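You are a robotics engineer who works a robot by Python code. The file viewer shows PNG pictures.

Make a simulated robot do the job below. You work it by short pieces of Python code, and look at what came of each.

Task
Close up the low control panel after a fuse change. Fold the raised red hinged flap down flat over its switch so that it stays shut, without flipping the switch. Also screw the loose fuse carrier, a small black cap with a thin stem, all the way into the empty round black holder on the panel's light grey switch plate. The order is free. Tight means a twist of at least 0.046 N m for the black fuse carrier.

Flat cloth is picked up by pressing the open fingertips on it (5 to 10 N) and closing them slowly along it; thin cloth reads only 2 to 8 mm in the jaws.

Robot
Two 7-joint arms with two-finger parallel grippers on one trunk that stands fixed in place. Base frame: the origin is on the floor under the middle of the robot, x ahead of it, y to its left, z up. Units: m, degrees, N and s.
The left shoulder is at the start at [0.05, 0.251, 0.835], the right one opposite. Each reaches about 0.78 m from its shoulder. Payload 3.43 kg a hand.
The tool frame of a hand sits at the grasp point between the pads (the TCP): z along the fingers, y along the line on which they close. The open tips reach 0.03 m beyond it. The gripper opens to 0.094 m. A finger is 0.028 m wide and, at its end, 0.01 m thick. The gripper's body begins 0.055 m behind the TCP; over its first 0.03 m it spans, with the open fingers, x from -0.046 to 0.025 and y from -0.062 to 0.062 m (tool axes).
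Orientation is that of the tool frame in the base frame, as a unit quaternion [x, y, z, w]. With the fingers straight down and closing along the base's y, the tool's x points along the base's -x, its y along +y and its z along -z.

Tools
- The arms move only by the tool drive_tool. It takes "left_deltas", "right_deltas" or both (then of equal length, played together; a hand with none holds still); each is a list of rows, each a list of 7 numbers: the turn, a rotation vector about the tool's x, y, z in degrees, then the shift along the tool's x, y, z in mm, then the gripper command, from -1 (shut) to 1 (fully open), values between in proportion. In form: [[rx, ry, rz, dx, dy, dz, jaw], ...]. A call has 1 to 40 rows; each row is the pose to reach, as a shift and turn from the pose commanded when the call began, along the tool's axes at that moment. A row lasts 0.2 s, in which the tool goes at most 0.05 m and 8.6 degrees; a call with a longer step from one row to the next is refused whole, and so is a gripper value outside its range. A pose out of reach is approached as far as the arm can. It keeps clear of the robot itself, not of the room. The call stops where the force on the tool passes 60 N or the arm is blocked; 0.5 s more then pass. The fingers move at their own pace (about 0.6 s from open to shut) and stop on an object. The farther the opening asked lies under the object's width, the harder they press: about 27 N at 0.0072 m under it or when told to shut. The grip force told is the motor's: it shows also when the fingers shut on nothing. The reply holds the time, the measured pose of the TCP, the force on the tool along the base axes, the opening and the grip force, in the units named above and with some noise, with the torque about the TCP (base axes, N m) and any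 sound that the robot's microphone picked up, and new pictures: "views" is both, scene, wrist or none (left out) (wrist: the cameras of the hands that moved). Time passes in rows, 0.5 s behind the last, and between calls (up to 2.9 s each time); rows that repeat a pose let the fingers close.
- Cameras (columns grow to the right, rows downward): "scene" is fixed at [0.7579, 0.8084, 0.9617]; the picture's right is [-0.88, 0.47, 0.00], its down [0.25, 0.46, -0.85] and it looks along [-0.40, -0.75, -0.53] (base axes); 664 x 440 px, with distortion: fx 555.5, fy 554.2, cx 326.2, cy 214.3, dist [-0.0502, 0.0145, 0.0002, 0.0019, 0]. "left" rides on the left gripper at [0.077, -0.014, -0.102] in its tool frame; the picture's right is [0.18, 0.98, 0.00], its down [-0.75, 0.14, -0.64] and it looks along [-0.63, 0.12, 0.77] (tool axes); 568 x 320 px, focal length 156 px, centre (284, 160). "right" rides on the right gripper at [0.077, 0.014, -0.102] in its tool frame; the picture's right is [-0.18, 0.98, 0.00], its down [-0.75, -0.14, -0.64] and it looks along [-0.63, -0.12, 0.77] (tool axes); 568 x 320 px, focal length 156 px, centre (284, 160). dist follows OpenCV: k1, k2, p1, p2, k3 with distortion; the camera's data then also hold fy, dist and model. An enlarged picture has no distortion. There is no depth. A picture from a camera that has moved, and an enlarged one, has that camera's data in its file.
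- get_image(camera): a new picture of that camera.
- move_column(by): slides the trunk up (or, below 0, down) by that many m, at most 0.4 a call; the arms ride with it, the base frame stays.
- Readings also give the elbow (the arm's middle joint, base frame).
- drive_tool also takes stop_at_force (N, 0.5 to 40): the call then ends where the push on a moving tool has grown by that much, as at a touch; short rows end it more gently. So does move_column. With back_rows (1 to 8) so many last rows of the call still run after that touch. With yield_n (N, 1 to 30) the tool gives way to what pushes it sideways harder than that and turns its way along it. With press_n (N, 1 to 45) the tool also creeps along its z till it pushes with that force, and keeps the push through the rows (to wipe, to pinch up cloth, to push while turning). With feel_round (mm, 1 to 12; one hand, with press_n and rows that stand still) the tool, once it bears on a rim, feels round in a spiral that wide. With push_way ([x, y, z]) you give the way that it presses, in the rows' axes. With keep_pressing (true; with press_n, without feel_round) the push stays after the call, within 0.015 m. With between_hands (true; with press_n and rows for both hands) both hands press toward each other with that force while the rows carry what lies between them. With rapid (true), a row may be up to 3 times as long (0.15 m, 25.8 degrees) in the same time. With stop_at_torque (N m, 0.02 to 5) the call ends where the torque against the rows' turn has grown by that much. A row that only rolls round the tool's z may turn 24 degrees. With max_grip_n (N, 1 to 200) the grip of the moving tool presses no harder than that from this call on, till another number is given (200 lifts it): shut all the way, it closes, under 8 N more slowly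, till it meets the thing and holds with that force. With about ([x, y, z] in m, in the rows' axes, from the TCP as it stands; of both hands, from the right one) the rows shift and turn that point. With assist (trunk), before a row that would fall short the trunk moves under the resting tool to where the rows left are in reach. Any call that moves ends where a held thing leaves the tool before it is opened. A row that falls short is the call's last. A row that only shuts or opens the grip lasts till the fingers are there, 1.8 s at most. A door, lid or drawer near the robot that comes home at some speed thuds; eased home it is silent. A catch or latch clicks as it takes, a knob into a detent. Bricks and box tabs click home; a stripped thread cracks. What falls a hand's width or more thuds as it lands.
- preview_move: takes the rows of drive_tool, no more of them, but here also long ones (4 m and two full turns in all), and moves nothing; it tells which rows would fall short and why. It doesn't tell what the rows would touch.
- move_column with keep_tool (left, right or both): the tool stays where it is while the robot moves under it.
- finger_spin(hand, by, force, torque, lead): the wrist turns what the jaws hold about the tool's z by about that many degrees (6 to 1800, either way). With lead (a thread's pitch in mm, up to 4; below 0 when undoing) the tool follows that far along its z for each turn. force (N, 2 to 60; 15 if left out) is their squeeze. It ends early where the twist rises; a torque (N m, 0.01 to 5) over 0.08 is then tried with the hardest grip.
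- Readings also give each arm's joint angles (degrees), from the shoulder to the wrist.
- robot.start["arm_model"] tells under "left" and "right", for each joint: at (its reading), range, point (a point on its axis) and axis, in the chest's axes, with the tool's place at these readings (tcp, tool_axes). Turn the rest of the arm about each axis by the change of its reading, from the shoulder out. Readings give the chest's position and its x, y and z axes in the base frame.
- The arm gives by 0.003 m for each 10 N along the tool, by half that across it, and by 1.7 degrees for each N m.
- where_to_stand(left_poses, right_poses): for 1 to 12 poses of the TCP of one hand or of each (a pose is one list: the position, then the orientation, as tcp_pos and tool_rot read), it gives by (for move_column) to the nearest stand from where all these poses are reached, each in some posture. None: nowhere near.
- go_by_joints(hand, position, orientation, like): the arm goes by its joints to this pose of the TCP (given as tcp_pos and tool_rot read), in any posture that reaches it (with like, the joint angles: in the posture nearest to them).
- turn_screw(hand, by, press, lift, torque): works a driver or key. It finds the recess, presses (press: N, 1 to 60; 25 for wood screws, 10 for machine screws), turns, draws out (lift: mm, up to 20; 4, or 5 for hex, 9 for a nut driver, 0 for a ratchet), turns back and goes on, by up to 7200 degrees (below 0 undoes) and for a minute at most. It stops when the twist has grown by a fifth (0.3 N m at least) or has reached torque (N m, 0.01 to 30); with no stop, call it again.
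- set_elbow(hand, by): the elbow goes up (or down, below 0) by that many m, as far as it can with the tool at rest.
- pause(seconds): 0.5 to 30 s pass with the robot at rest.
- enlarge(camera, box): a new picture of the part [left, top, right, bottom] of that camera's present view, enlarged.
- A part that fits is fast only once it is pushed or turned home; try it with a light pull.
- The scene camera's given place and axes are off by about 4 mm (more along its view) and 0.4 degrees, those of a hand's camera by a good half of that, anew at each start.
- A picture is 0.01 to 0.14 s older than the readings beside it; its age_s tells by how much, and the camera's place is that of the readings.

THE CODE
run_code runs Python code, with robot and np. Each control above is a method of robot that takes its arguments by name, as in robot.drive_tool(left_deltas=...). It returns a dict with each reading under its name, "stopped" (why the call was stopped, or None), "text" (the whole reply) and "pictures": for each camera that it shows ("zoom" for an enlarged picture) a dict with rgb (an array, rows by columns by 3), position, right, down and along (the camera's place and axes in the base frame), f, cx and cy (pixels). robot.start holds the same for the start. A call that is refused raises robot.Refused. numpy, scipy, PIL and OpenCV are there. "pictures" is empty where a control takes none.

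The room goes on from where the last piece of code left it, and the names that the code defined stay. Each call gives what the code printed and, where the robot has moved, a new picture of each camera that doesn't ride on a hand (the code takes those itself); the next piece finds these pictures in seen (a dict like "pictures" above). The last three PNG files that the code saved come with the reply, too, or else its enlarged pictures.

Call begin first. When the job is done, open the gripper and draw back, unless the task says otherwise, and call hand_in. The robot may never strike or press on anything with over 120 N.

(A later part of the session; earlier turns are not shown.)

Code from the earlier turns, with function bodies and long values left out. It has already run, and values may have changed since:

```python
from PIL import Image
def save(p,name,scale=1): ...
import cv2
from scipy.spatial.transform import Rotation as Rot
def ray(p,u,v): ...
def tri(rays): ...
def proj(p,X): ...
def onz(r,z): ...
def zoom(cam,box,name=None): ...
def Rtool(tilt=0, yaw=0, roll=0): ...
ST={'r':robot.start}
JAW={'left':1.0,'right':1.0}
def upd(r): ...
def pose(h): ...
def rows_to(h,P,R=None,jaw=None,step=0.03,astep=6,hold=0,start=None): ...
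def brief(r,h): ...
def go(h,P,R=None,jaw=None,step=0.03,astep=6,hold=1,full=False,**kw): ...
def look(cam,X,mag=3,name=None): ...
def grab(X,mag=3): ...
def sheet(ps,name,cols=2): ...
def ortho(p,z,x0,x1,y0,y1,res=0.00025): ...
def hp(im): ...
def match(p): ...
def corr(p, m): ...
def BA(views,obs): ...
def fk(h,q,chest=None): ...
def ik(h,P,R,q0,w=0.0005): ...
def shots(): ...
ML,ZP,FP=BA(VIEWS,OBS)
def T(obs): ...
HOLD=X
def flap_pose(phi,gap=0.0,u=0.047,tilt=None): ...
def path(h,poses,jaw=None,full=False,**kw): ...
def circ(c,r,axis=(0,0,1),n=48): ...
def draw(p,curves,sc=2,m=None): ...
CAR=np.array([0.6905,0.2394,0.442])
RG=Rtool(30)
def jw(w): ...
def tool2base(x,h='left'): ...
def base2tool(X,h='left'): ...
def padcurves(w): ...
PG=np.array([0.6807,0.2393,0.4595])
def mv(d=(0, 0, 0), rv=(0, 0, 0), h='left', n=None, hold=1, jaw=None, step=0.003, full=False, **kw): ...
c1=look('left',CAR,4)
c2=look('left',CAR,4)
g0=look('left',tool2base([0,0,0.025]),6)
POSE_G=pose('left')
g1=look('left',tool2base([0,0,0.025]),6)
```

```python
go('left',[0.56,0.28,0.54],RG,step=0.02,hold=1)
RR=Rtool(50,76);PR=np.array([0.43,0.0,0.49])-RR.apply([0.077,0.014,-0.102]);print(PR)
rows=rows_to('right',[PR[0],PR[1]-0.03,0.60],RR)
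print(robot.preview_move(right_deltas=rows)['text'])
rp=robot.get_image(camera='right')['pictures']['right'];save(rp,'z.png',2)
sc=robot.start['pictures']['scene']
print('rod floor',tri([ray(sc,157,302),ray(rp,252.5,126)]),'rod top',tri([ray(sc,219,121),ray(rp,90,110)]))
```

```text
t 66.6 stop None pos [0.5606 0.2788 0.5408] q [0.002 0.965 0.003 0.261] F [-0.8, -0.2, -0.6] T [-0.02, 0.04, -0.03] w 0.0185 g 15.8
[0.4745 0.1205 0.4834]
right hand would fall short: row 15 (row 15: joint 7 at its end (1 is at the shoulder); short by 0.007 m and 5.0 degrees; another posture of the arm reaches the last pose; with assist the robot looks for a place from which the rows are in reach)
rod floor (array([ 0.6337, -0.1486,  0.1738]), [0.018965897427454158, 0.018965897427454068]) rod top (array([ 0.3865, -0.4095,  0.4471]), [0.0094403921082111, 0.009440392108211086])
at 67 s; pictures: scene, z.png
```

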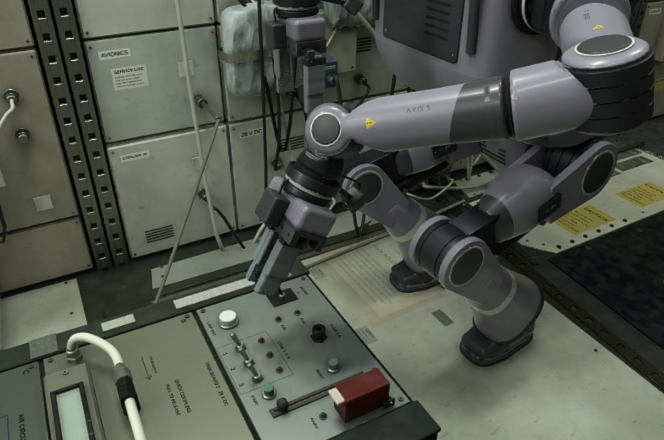

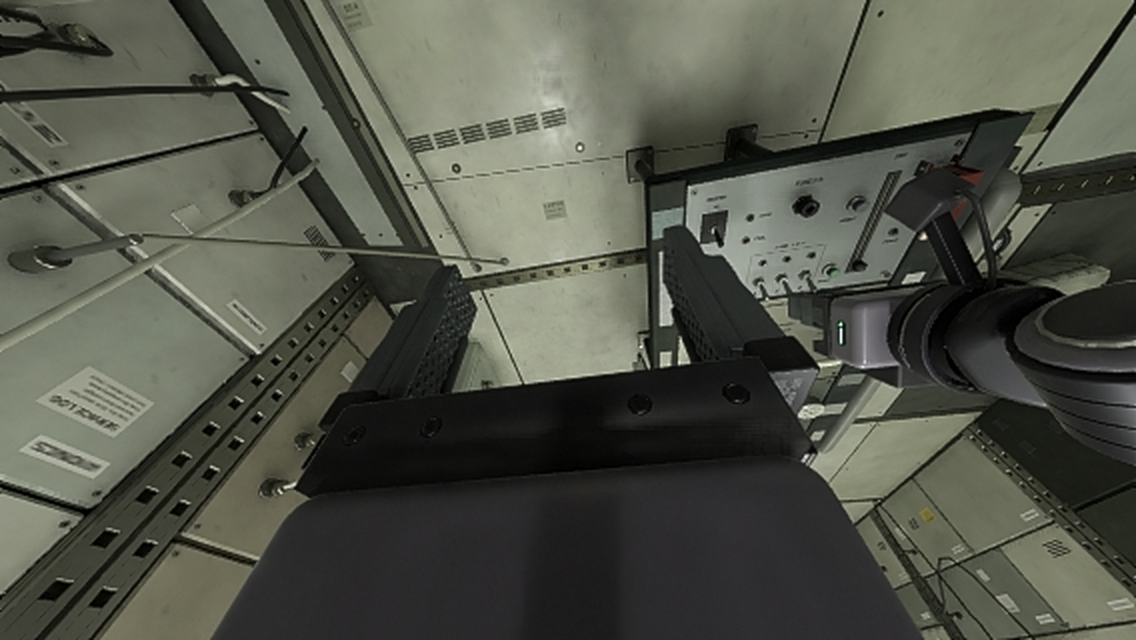

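```python
qa=np.array(ST['r']['right_joint angles']);print(qa)
for yaw in [76,65]:
  RR=Rtool(50,yaw);PR=np.array([0.43,0.0,0.49])-RR.apply([0.077,0.014,-0.102])
  for P in [PR+[0,-0.03,0.12],PR]:
    for q0 in [qa,[70,20,-80,90,-60,40,-120],[70,20,-80,90,110,-40,60]]:
        q,e,el=ik('right',P+[0,0,-0.027],RR,np.array(q0,float));print(yaw,np.round(q),round(e,4),el)
```

```text
[ 113.9   -0.4 -105.4   83.4  -63.9   78.7 -102. ]
76 [  98.   12. -117.   92.  -90.   15. -172.] 0.0037 [ 0.3427 -0.2974  0.8171]
76 [  98.   12. -117.   92.  -90.   15. -172.] 0.0037 [ 0.3427 -0.2974  0.817 ]
76 [ 80.  17. -93.  89.  85. -34.  -6.] 0.0 [ 0.3358 -0.3184  0.7311]
76 [  88.   -1. -130.   75.  -90.    0. -172.] 0.0032 [ 0.3464 -0.2297  0.7582]
76 [  88.   -1. -130.   75.  -90.    0. -172.] 0.0032 [ 0.3464 -0.2297  0.7582]
76 [ 68.   7. -99.  72.  85. -23. -16.] 0.0 [ 0.3251 -0.2698  0.6699]
65 [  97.   13. -115.   90. -105.   18. -153.] 0.0 [ 0.3427 -0.3015  0.8111]
65 [  84.   17.  -99.   90. -109.   31. -162.] 0.0 [ 0.3387 -0.319   0.7518]
65 [ 83.  17. -97.  90.  70. -32.  17.] 0.0 [ 0.338  -0.3197  0.7473]
65 [  80.    4. -118.   74. -122.   12. -146.] 0.0 [ 0.3419 -0.2545  0.7225]
65 [  72.    7. -105.   74. -118.   20. -162.] 0.0 [ 0.3312 -0.2693  0.6857]
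65 [  72.    7. -105.   74.   62.  -20.   18.] 0.0 [ 0.3311 -0.2694  0.6856]
at 67 s; pictures: none, as the robot has not moved
```

```python
RR=Rtool(50,74);PR=np.array([0.43,0.0,0.49])-RR.apply([0.077,0.014,-0.102])
P1=np.array([0.45,0.0,0.62])
qb,e,el=ik('right',P1+[0,0,-0.027],RR,np.array([85,25,-100,95,80,-35,0.]));print(qb,e)
for s in np.linspace(0,1,7):
    p,r_,pts=fk('right',qa+(qb-qa)*s,ST['r']['chest position']);print(p,r_.apply([0,0,1]),pts[3])
```

```text
[ 84.812   34.9086 -96.7809 106.4193  85.6336 -31.9211  -3.2733] 1.0763939841581511e-07
[0.4007 0.0438 0.6866] [-0.0011 -0.0013 -1.    ] [ 0.3237 -0.2299  0.9248]
[0.3436 0.0971 0.7003] [-0.363   0.441  -0.8209] [ 0.3329 -0.2604  0.9019]
[0.3404 0.1337 0.7517] [-0.4202  0.7972 -0.4334] [ 0.3372 -0.2908  0.8775]
[0.392 0.137 0.787] [-0.1672  0.978  -0.1249] [ 0.3364 -0.3208  0.8525]
[0.4586 0.1059 0.7681] [ 0.1861  0.9775 -0.0993] [ 0.3304 -0.3501  0.8279]
[0.4875 0.0543 0.6983] [ 0.3637  0.8662 -0.3427] [ 0.3194 -0.3784  0.8047]
[ 0.4496 -0.0001  0.6187] [ 0.2112  0.7364 -0.6428] [ 0.3037 -0.4053  0.7837]
at 67 s; pictures: none, as the robot has not moved
```

```python
for uv in [(130,258),(230,236),(330,212)]: print(onz(ray(sc,*uv),0.0),onz(ray(sc,*uv),0.05))
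print('rod top',tri([ray(sc,219,121),ray(rp,68,119)]),'mount',tri([ray(sc,200,101),ray(rp,16,130)]))
r0=robot.start['pictures']
print('cable',tri([ray(sc,264,244),ray(rp,144,47)]))
```

```text
[ 0.6437 -0.6195  0.    ] [ 0.6497 -0.5453  0.05  ]
[ 0.3431 -0.5898  0.    ] [ 0.3647 -0.5171  0.05  ]
[ 0.0014 -0.5678  0.    ] [ 0.0407 -0.4963  0.05  ]
rod top (array([ 0.384 , -0.4568,  0.4446]), [0.009056152697289354, 0.009056152697289193]) mount (array([ 0.3846, -0.604 ,  0.449 ]), [0.007650291228496904, 0.007650291228496881])
cable (array([ 0.2671, -0.517 , -0.0078]), [0.006920472853703461, 0.006920472853703217])
at 67 s; pictures: none, as the robot has not moved
```

```python
go('left',[0.55,0.34,0.54],RG,step=0.02,hold=1)
P1=np.array([0.465,0.06,0.59])
qb,e,el=ik('right',P1+[0,0,-0.027],RR,np.array([82,18,-98,90,80,-32,0.]));print(qb,e,el)
r=upd(robot.go_by_joints(hand='right',position=[float(x) for x in P1],orientation=[float(x) for x in RR.as_quat()],like=[float(x) for x in qb]));print(r['text'])
rp=robot.get_image(camera='right')['pictures']['right'];save(rp,'z.png',2)
```

```text
t 67.8 stop None pos [0.5523 0.3419 0.5396] q [0.    0.966 0.    0.259] F [0.1, 0.3, -0.5] T [0.02, 0.01, 0.0] w 0.0185 g 15.8
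[ 81.1644  22.5719 -97.3949  95.42    80.4535 -30.1259   0.352 ] 5.4518818530914324e-08 [ 0.3286 -0.3471  0.7376]
t: 71.6
left_tcp_pos: [0.5501, 0.3411, 0.5393]
left_tool_rot: [0.001, 0.966, 0.001, 0.259]
left_wrist_force: [-0.1, -0.2, 0.8]
left_wrist_torque: [0.0, 0.01, 0.0]
left_grip_width: 0.0185
left_gripper_force: 16.5
left_joint angles: [84.6, 57.5, -103.0, 93.8, 62.7, -50.5, 48.5]
left_elbow: [0.2254, 0.4942, 0.7928]
right_tcp_pos: [0.4663, 0.0592, 0.5899]
right_tool_rot: [-0.547, 0.724, 0.255, 0.335]
right_wrist_force: [0.0, 1.1, 0.2]
right_wrist_torque: [0.02, 0.01, -0.01]
right_grip_width: 0.0939
right_gripper_force: 0.0
right_joint angles: [79.0, 22.7, -94.7, 95.2, 79.8, -32.3, -0.8]
right_elbow: [0.3265, -0.347, 0.7579]
trunk travel left (down, up): [-0.026, 0.406]
chest position: [-0.0003, 0.0001, 0.8116]
chest axes: [[1.0, 0.0, 0.0], [0.0, 1.0, 0.0], [0.0, 0.0, 1.0]]
at 72 s; pictures: scene, z.png
```

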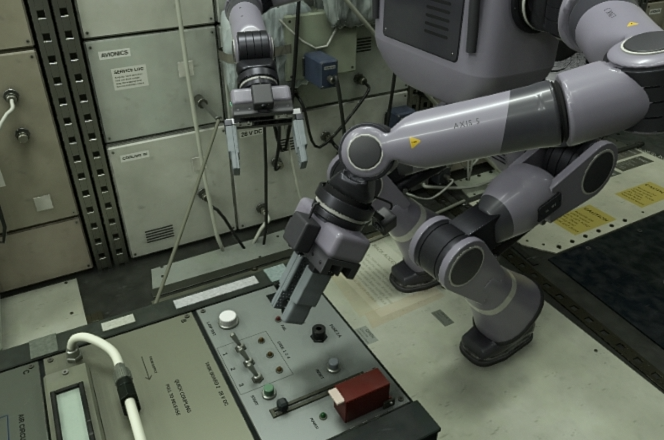

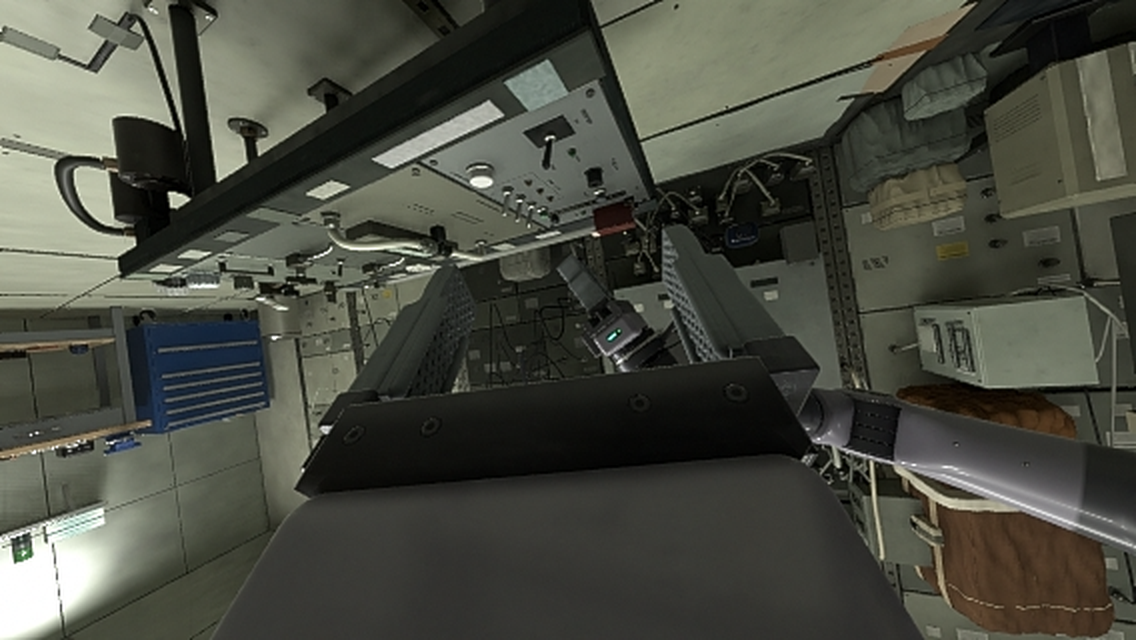

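```python
go('right',PR+[0,0,0.04],RR,step=0.015,hold=0)
go('right',PR,RR,step=0.005,hold=1,stop_at_force=5)
TIP=POSE_G[1].inv().apply(np.array([0.6907,POSE_G[0][1],0.421])-POSE_G[0]);AX=POSE_G[1].inv().apply([0,0,-1]);print(TIP,AX)
Pt=HOLD+[0,0,0.012]-RG.apply(TIP);print(Pt)
go('left',Pt+[0,0,0.03],RG,step=0.015,hold=0)
go('left',Pt,RG,step=0.005,hold=2,stop_at_force=4)
def trio(name='s.png',X=None):
    X=HOLD+[0,0,0.008] if X is None else X
    a=look('left',X,6);b=look('right',X,6);c=look('scene',X,6)
    def g(p,rot=False,crop=None):
        im=(255*(np.asarray(p['rgb'])/255.)**0.65).astype(np.uint8)
        return im
    sheet([g(a),g(b),g(c)],name)
    return a,b,c
a,b,c=trio()
```

```text
t 73.5 stop None pos [0.4783 0.1196 0.5228] q [-0.544  0.724  0.255  0.339] F [0.7, 0.5, -0.9] T [-0.01, 0.02, -0.02] w 0.0939 g 0.1
t 75.4 stop None pos [0.4774 0.1191 0.4839] q [-0.543  0.724  0.256  0.34 ] F [-0.3, 0.0, -0.4] T [-0.01, -0.04, 0.0] w 0.0939 g 0.0
[0.0099 0.0001 0.0387] [0.4986 0.0014 0.8668]
[0.4932 0.3077 0.4879]
t 76.8 stop None pos [0.4924 0.3064 0.5188] q [ 0.001  0.967 -0.001  0.254] F [-0.3, 0.1, -0.4] T [0.01, 0.02, 0.02] w 0.0185 g 16.4
t 78.8 stop None pos [0.4948 0.3059 0.4873] q [-0.003  0.966  0.002  0.259] F [-0.1, -0.8, -0.2] T [0.0, 0.0, 0.01] w 0.0185 g 16.0
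at 79 s; pictures: scene, s.png
```

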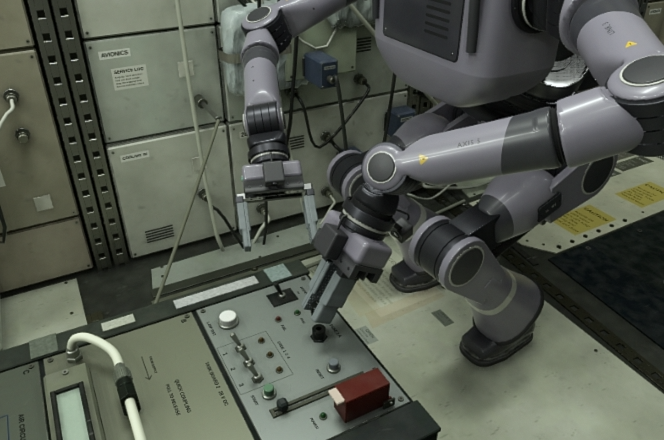

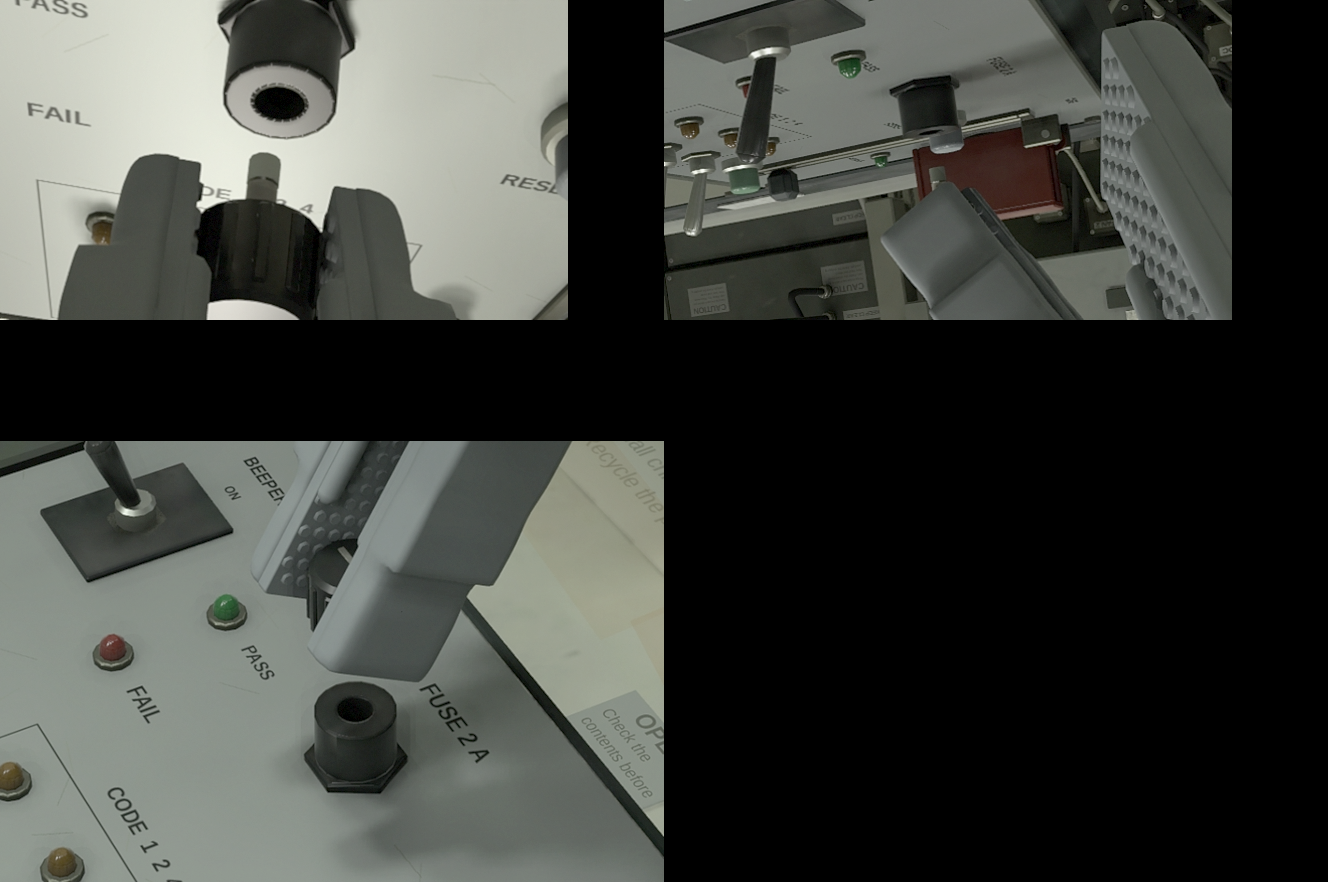

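```python
def big(p,box,sc=4,gam=0.6):
    l,t,r_,b_=box
    im=np.asarray(p['rgb'])[t:b_,l:r_].astype(np.uint8)
    im=cv2.resize(im,None,fx=sc,fy=sc,interpolation=cv2.INTER_CUBIC)
    return (255*(im/255.)**gam).astype(np.uint8)
sheet([big(a,(200,50,360,210)),big(b,(200,60,360,220))],'s.png')
H2,e=tri([ray(corr(a,ML),281,101),ray(b,268,131)]);print(H2,e)
T2,e=tri([ray(corr(a,ML),264.5,161),ray(b,273,169)]);print(T2,e,(T2-H2)*1000)
print('pred',tool2base(TIP),(tool2base(TIP)-HOLD)*1000)
```

```text
[0.5073 0.3083 0.4344] [0.0012341990094449386, 0.0012341990094449525]
[0.5069 0.3065 0.4473] [0.0013788684979278189, 0.0013788684979277814] [-0.3638 -1.7623 12.9123]
pred [0.5056 0.3061 0.4488] [ 1.65   -1.6195 11.4386]
at 79 s; pictures: s.png
```

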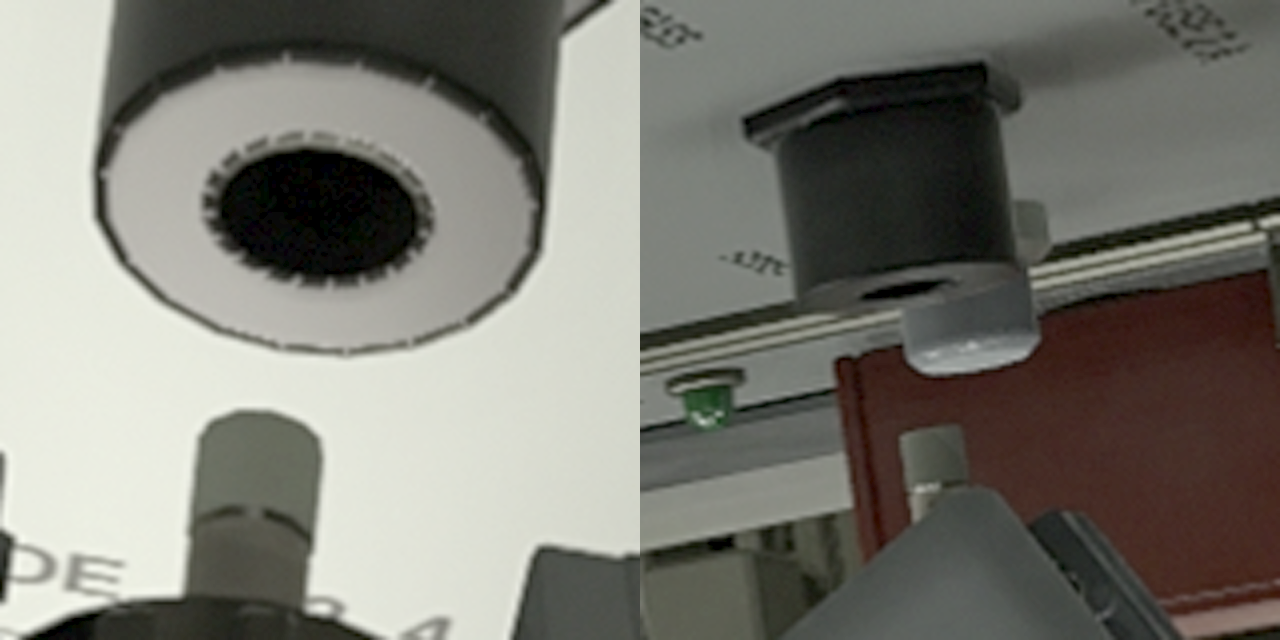

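```python
mv([0.0003,0.0018,-0.010],step=0.003,hold=2,stop_at_force=3)
a,b,c=trio('s0.png')
sheet([big(a,(200,50,360,210)),big(b,(200,60,360,220))],'s.png')
```

```text
t 80.2 stop None pos [0.4944 0.3091 0.4766] q [-0.003  0.966  0.003  0.259] F [-0.4, 0.0, 0.4] T [0.03, -0.04, 0.0] w 0.0185 g 16.0
    [('mean', [0.07, 0.25, -0.35])]
at 80 s; pictures: scene, s0.png, s.png
```

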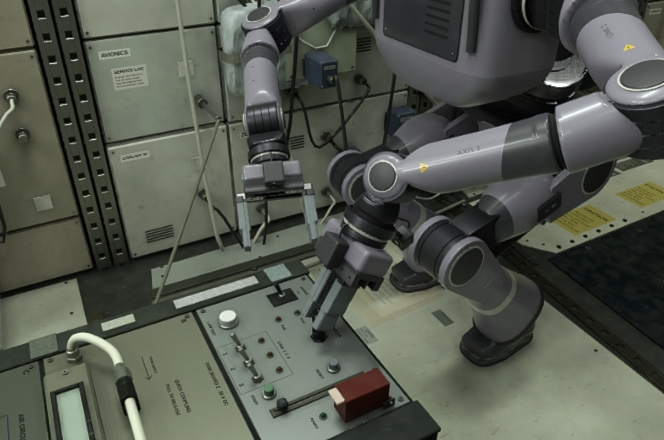

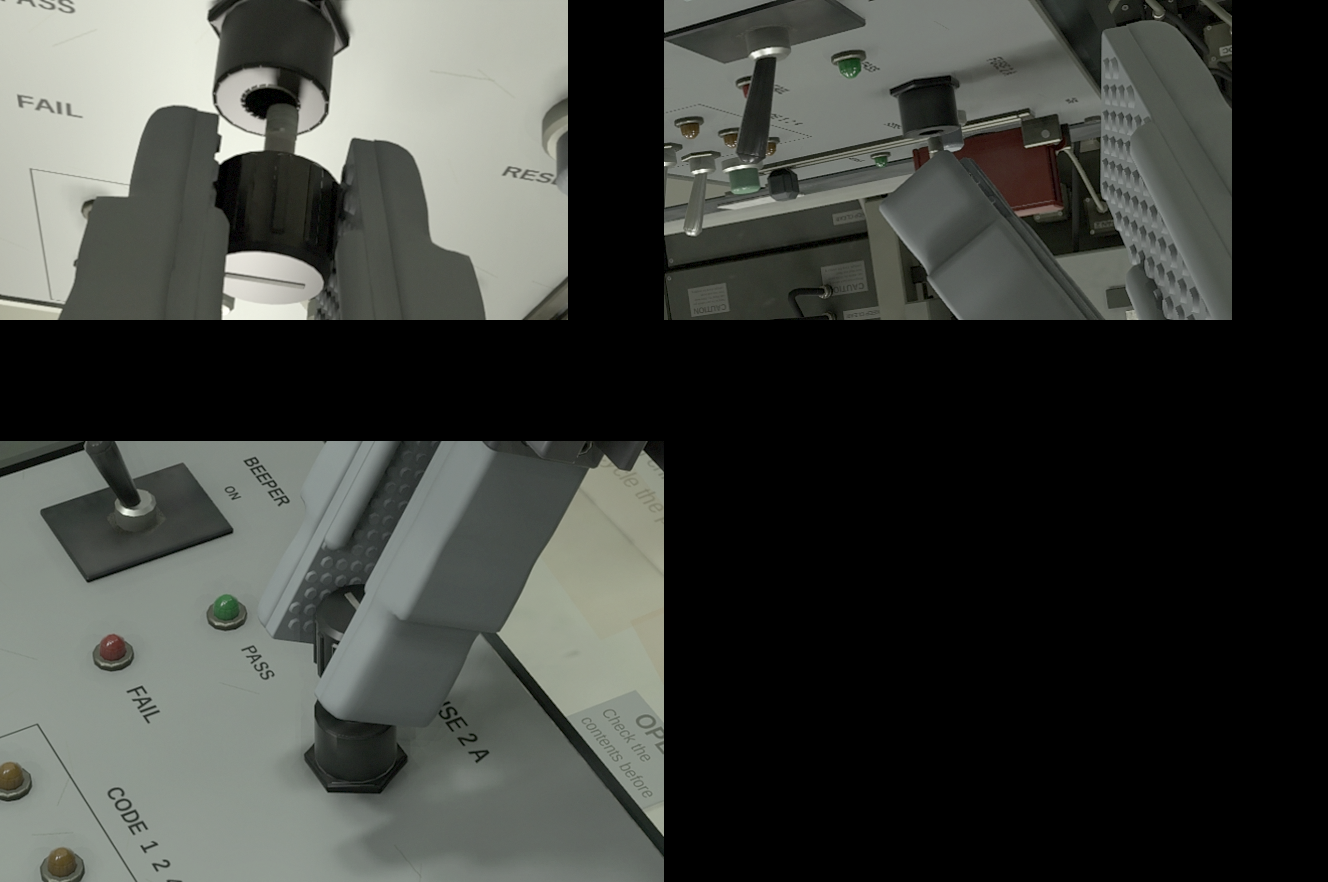

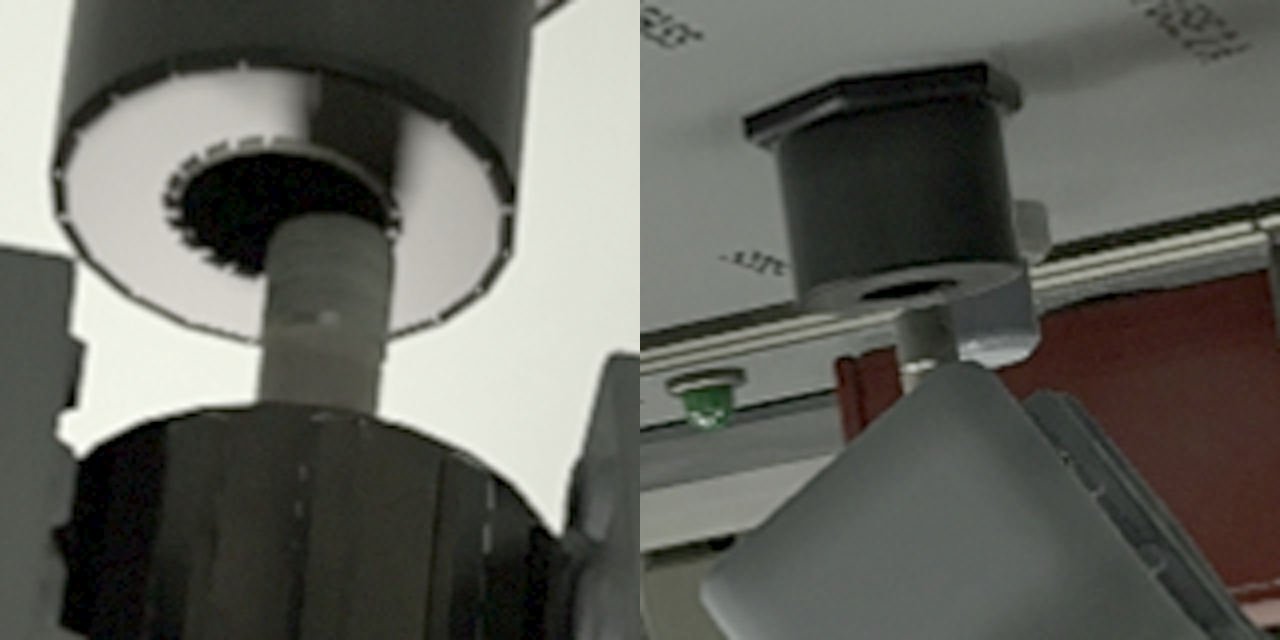

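```python
H2,e=tri([ray(corr(a,ML),271.3,101.8),ray(b,267.5,132.5)])
T2,e=tri([ray(corr(a,ML),282.7,113),ray(b,270.3,137.5)]);off=T2-H2;print(off*1000)
mv([-off[0],-off[1],0],n=2,hold=4)
a,b,c=trio('s0.png')
sheet([big(a,(200,50,360,210)),big(b,(200,60,360,220))],'s.png')
```

```text
[-0.0663  2.072   1.6121]
t 81.5 stop None pos [0.4958 0.307  0.4772] q [-0.003  0.966  0.003  0.259] F [0.0, -0.1, 0.4] T [0.03, -0.01, 0.04] w 0.0185 g 15.9
    [('mean', [-0.03, -0.22, 0.21])]
at 82 s; pictures: scene, s0.png, s.png
```

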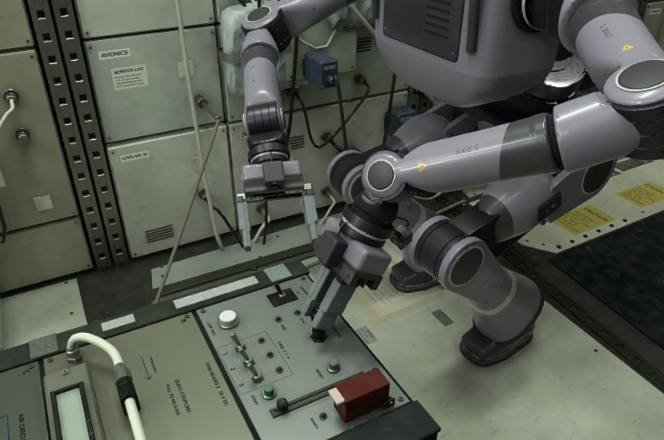

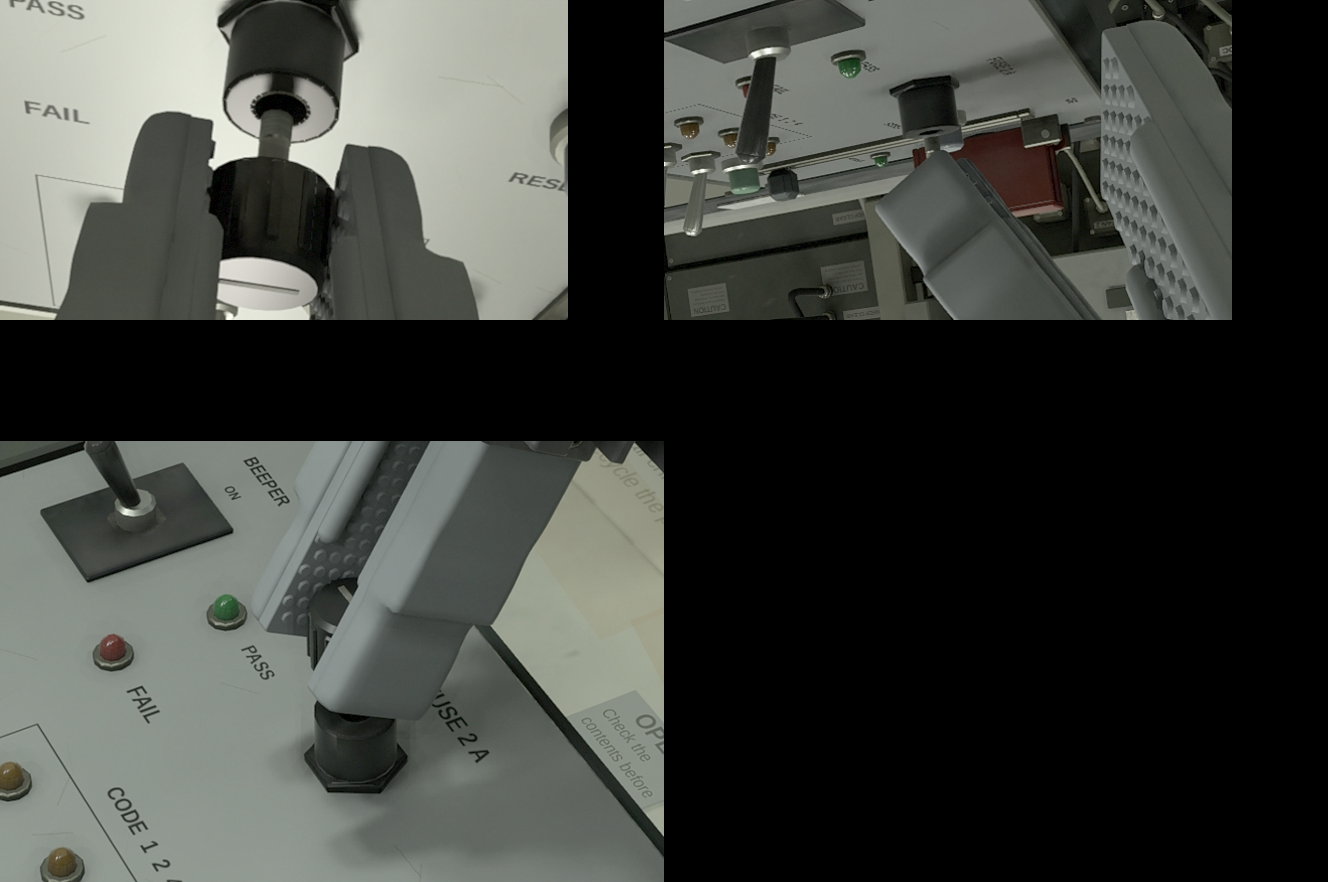

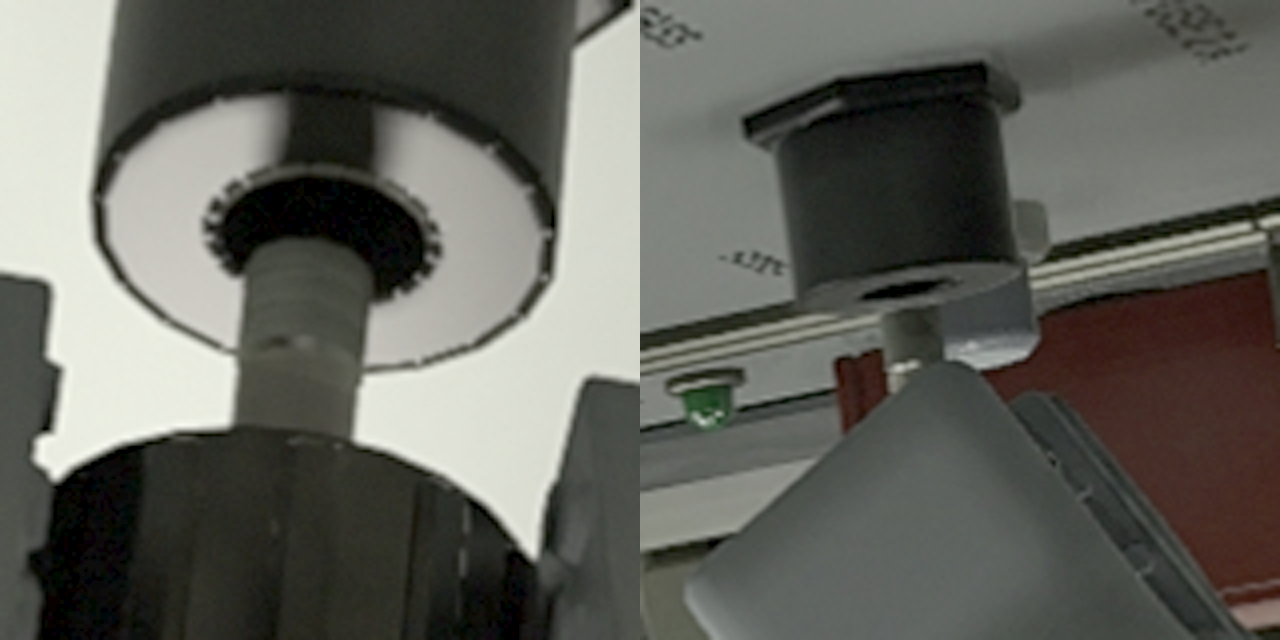

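```python
mv([0,0.0002,-0.006],step=0.001,hold=2,stop_at_force=3)
a,b,c=trio('s0.png')
sheet([big(a,(200,50,360,210)),big(b,(200,60,360,220))],'s.png')
```

```text
t 83.5 stop None pos [0.4946 0.308  0.4717] q [-0.003  0.966  0.003  0.259] F [0.6, 0.2, -1.0] T [0.04, 0.03, -0.01] w 0.0185 g 15.9
    [('mean', [-0.04, 0.0, -0.02])]
at 84 s; pictures: scene, s0.png, s.png
```

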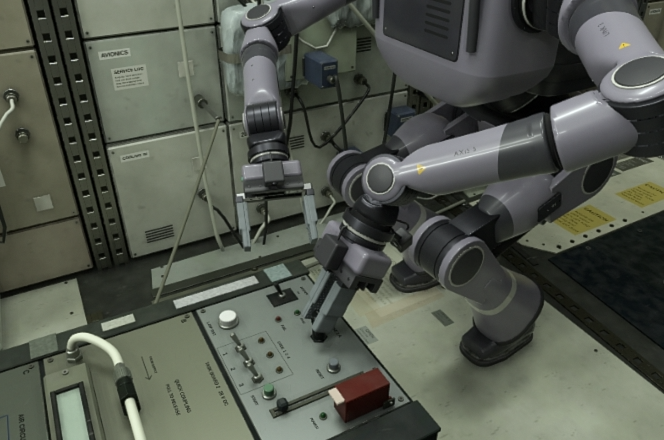

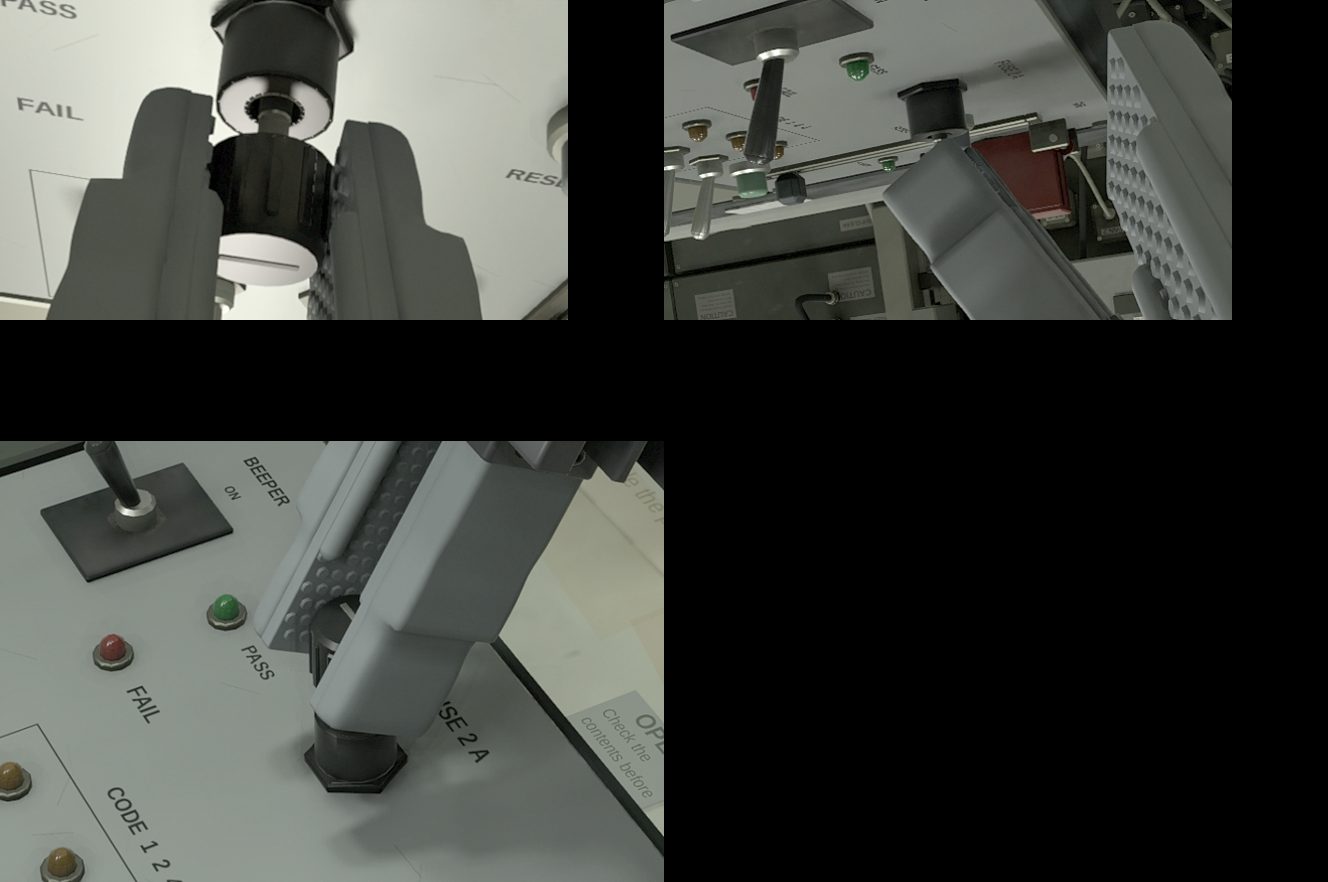

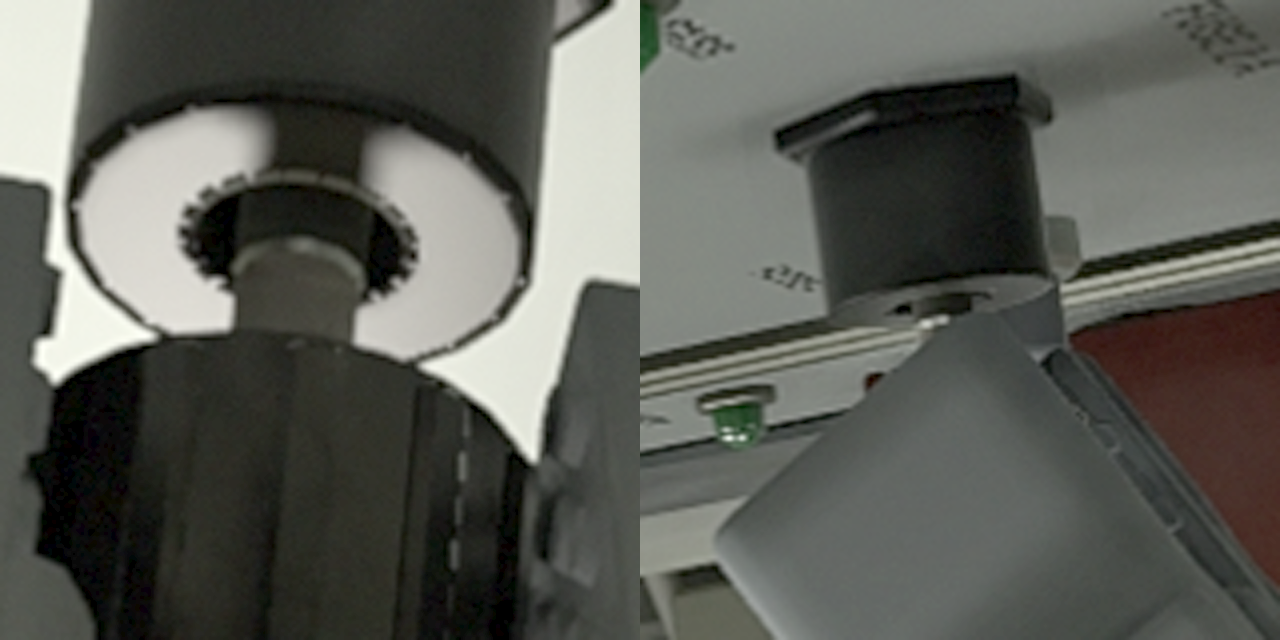

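```python
mv([0.0002,0,-0.013],step=0.0007,hold=2,stop_at_force=3)
r=upd(robot.pause(seconds=0.6));brief(r,'left')
a,b,c=trio('s0.png')
sheet([big(a,(200,50,360,210)),big(b,(200,60,360,220))],'s.png')
```

```text
t 86.7 stop stopped in row 14 (left hand): the force on the tool changed by as much as was asked; the commanded pose now lies on the row's line, as far along as the tool got pos [0.4949 0.3071 0.4638] q [-0.003  0.966  0.003  0.259] F [-0.4, -0.5, 0.6] T [0.0, 0.03, -0.01] w 0.0185 g 16.0
t 87.3 stop None pos [0.4952 0.3071 0.464 ] q [-0.003  0.966  0.003  0.26 ] F [0.3, 0.0, 0.1] T [-0.01, -0.03, 0.01] w 0.0185 g 16.2
at 87 s; pictures: scene, s0.png, s.png
```

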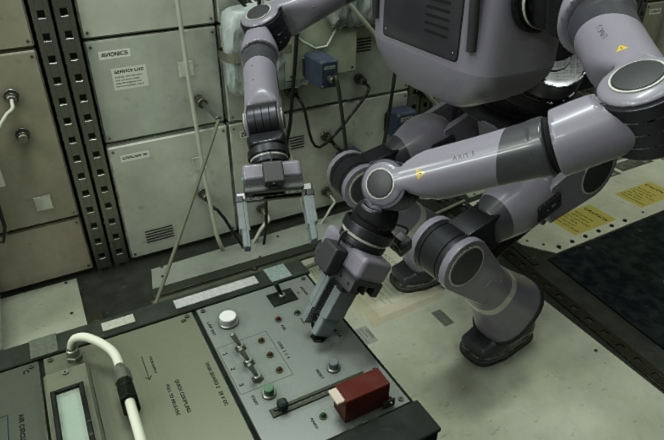

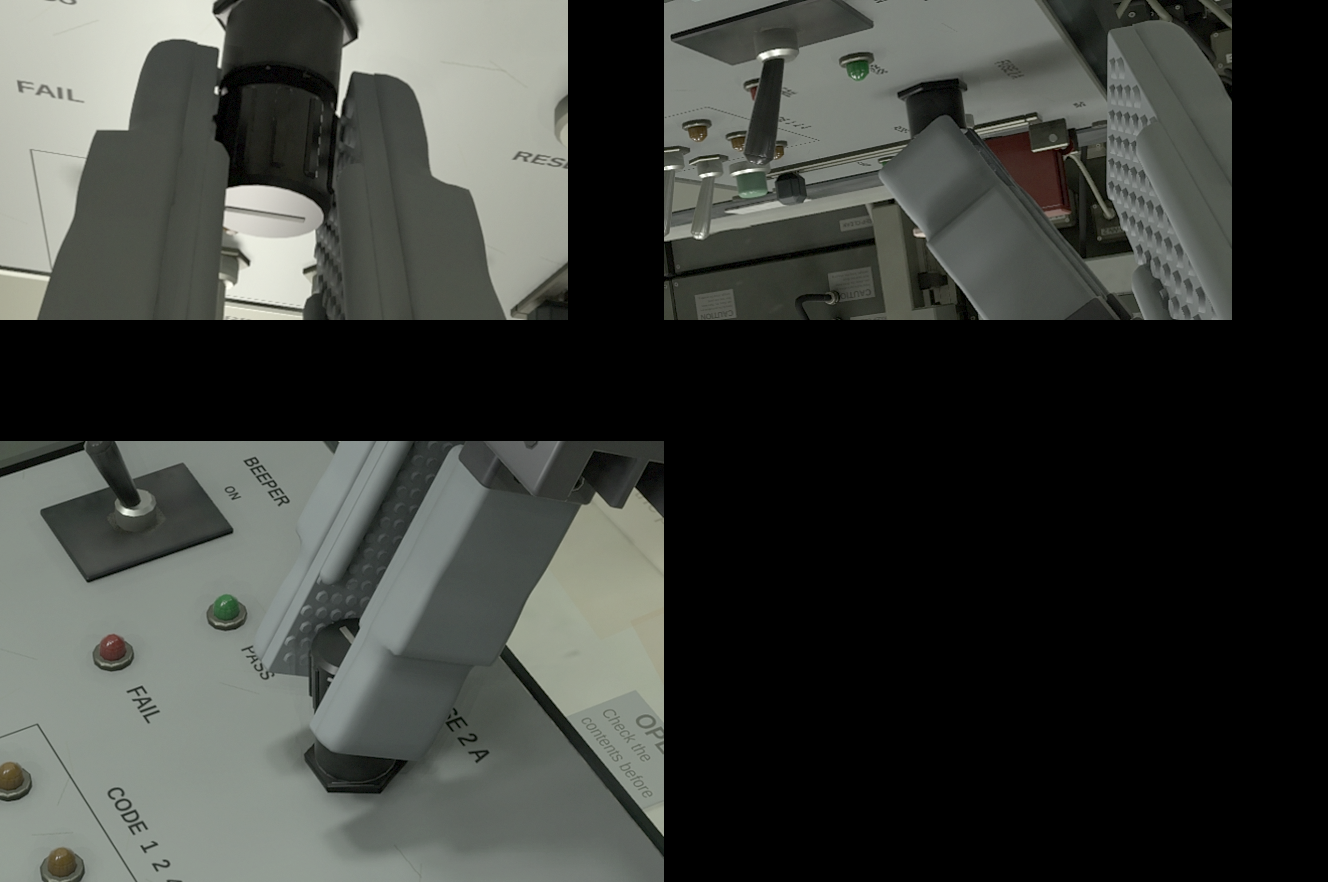

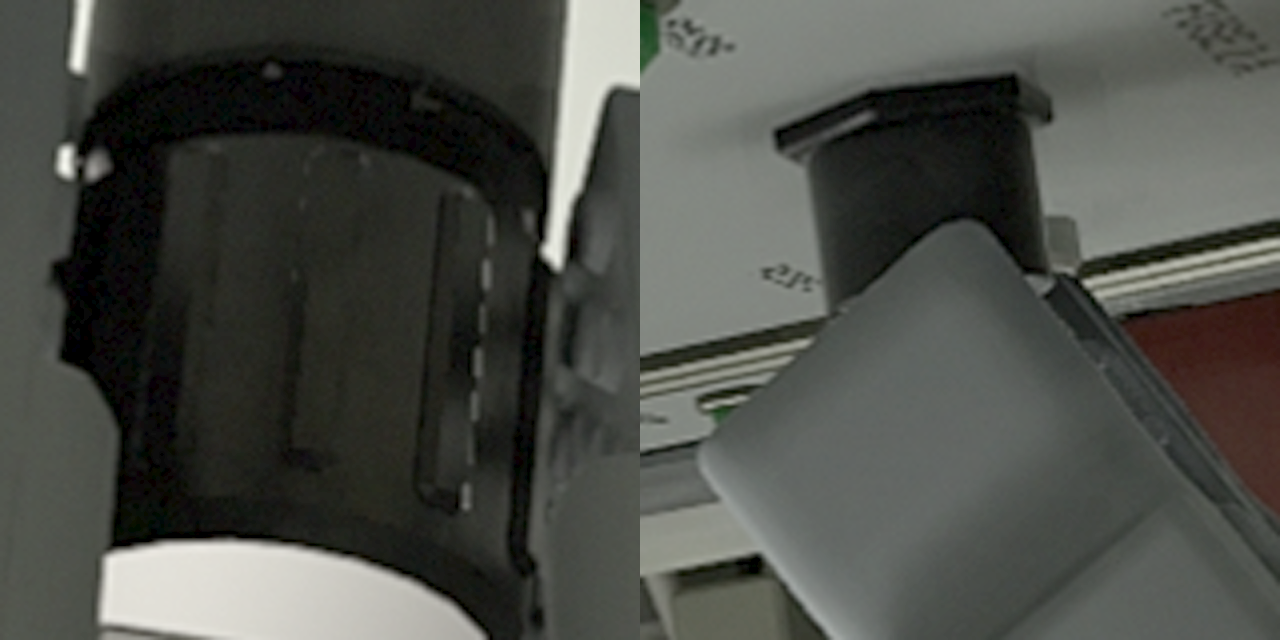

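```python
p0,Rc=pose('left')
axp=np.array([p0[0]+0.0097,p0[1],p0[2]-0.02])
def turn_rows(deg,step=4):
    p0,Rc=pose('left');n=int(np.ceil(abs(deg)/step));rows=[]
    for i in range(1,n+1):
        Q=Rot.from_euler('z',deg*i/n,degrees=True)
        P=axp+Q.apply(p0-axp)
        rows.append([float(x) for x in list(Rc.inv().apply([0,0,deg*i/n]))+list(Rc.inv().apply(P-p0)*1000)+[-1]])
    return rows
print(robot.preview_move(left_deltas=turn_rows(-85))['text'])
rows=turn_rows(-40)
rows=[[0,0,0,0,0,0,-1]]*3+rows+[rows[-1]]*2
r=upd(robot.drive_tool(left_deltas=rows,press_n=3,push_way=[float(x) for x in Rc.inv().apply([0,0,-1])],stop_at_torque=0.12,views='none'));print(r['text'])
a,b,c=trio('s0.png')
```

```text
every row is in reach
t: 90.3
left_tcp_pos: [0.4962, 0.3125, 0.464]
left_tool_rot: [0.241, 0.934, -0.066, 0.255]
left_wrist_force: [0.8, 0.8, -0.1]
left_wrist_torque: [0.01, -0.02, -0.05]
left_grip_width: 0.019
left_gripper_force: 17.1
left_joint angles: [80.2, 60.4, -113.1, 96.3, 69.7, -29.6, 18.5]
left_elbow: [0.2064, 0.4993, 0.7785]
right_tcp_pos: [0.4769, 0.1201, 0.4851]
right_tool_rot: [-0.545, 0.725, 0.254, 0.337]
right_wrist_force: [-0.3, -0.7, 0.2]
right_wrist_torque: [0.04, 0.0, 0.04]
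right_grip_width: 0.0939
right_gripper_force: 0.0
right_joint angles: [67.6, 7.5, -98.5, 72.6, 79.3, -23.5, -10.0]
right_elbow: [0.3235, -0.2681, 0.6951]
left joints allow a turn about the tool's z of: [210.0, -160.0]
trunk travel left (down, up): [-0.028, 0.404]
chest position: [-0.0, -0.0, 0.8113]
chest axes: [[1.0, 0.0, 0.0], [0.0, 1.0, 0.0], [0.0, 0.0, 1.0]]
stopped in row 11 (left hand): the torque grew by the amount asked; the commanded pose is now the measured one
at 90 s; pictures: scene, s0.png
```

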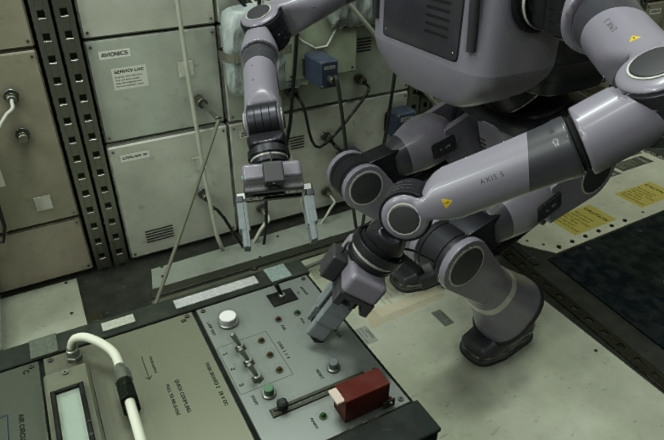

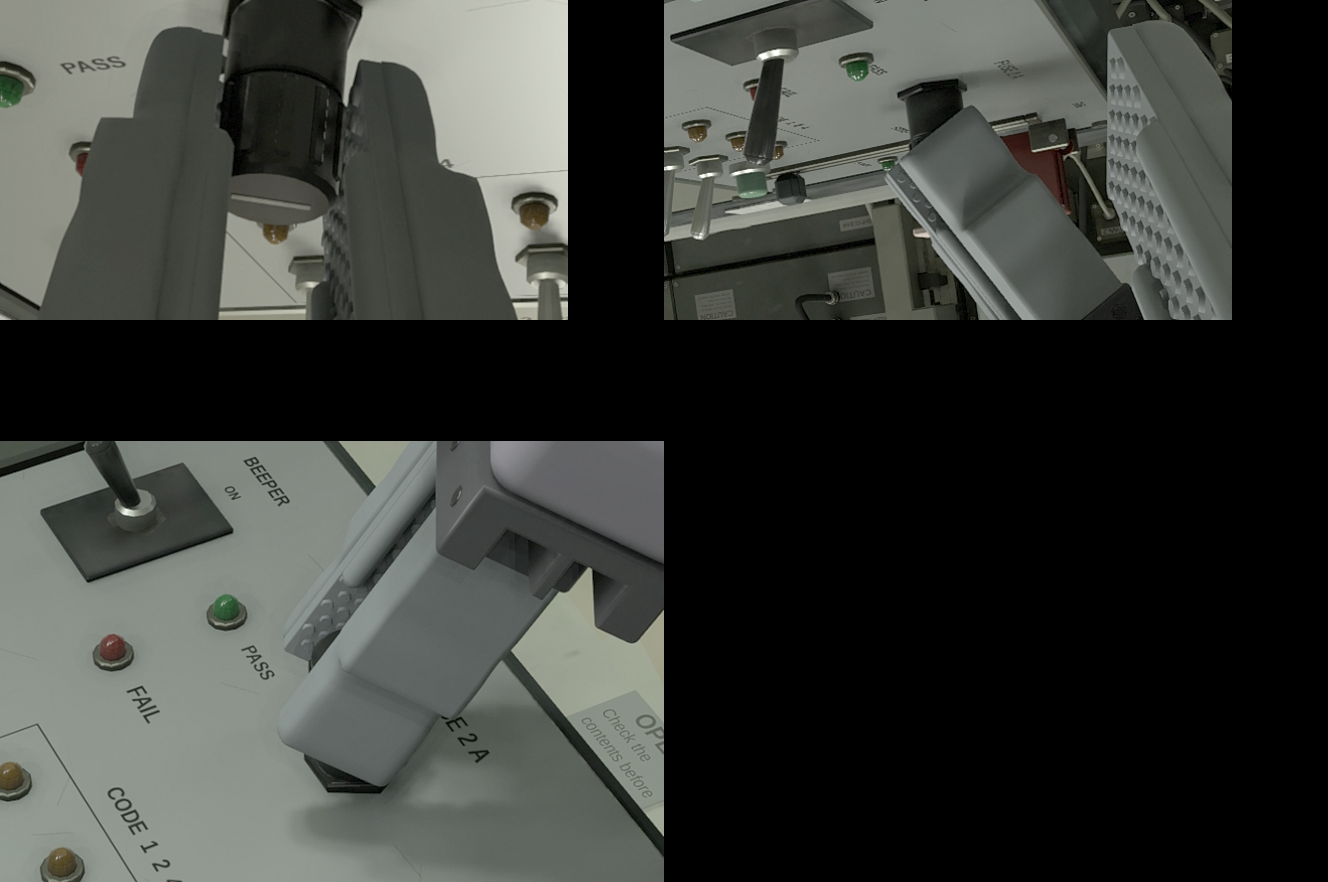

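```python
r=upd(robot.pause(seconds=1));brief(r,'left');print(r.get('left_mean force'))
a=look('left',HOLD+[0,0,0.004],6)
sheet([big(a,(180,0,400,260),3,0.5),big(b,(200,60,360,220),4,0.5)],'s.png')
```

```text
t 91.3 stop None pos [0.4962 0.3125 0.464 ] q [ 0.241  0.934 -0.066  0.255] F [0.9, 0.2, -0.6] T [0.04, -0.03, -0.04] w 0.019 g 17.0
[0.69, 0.62, 0.27]
at 91 s; pictures: scene, s.png
```

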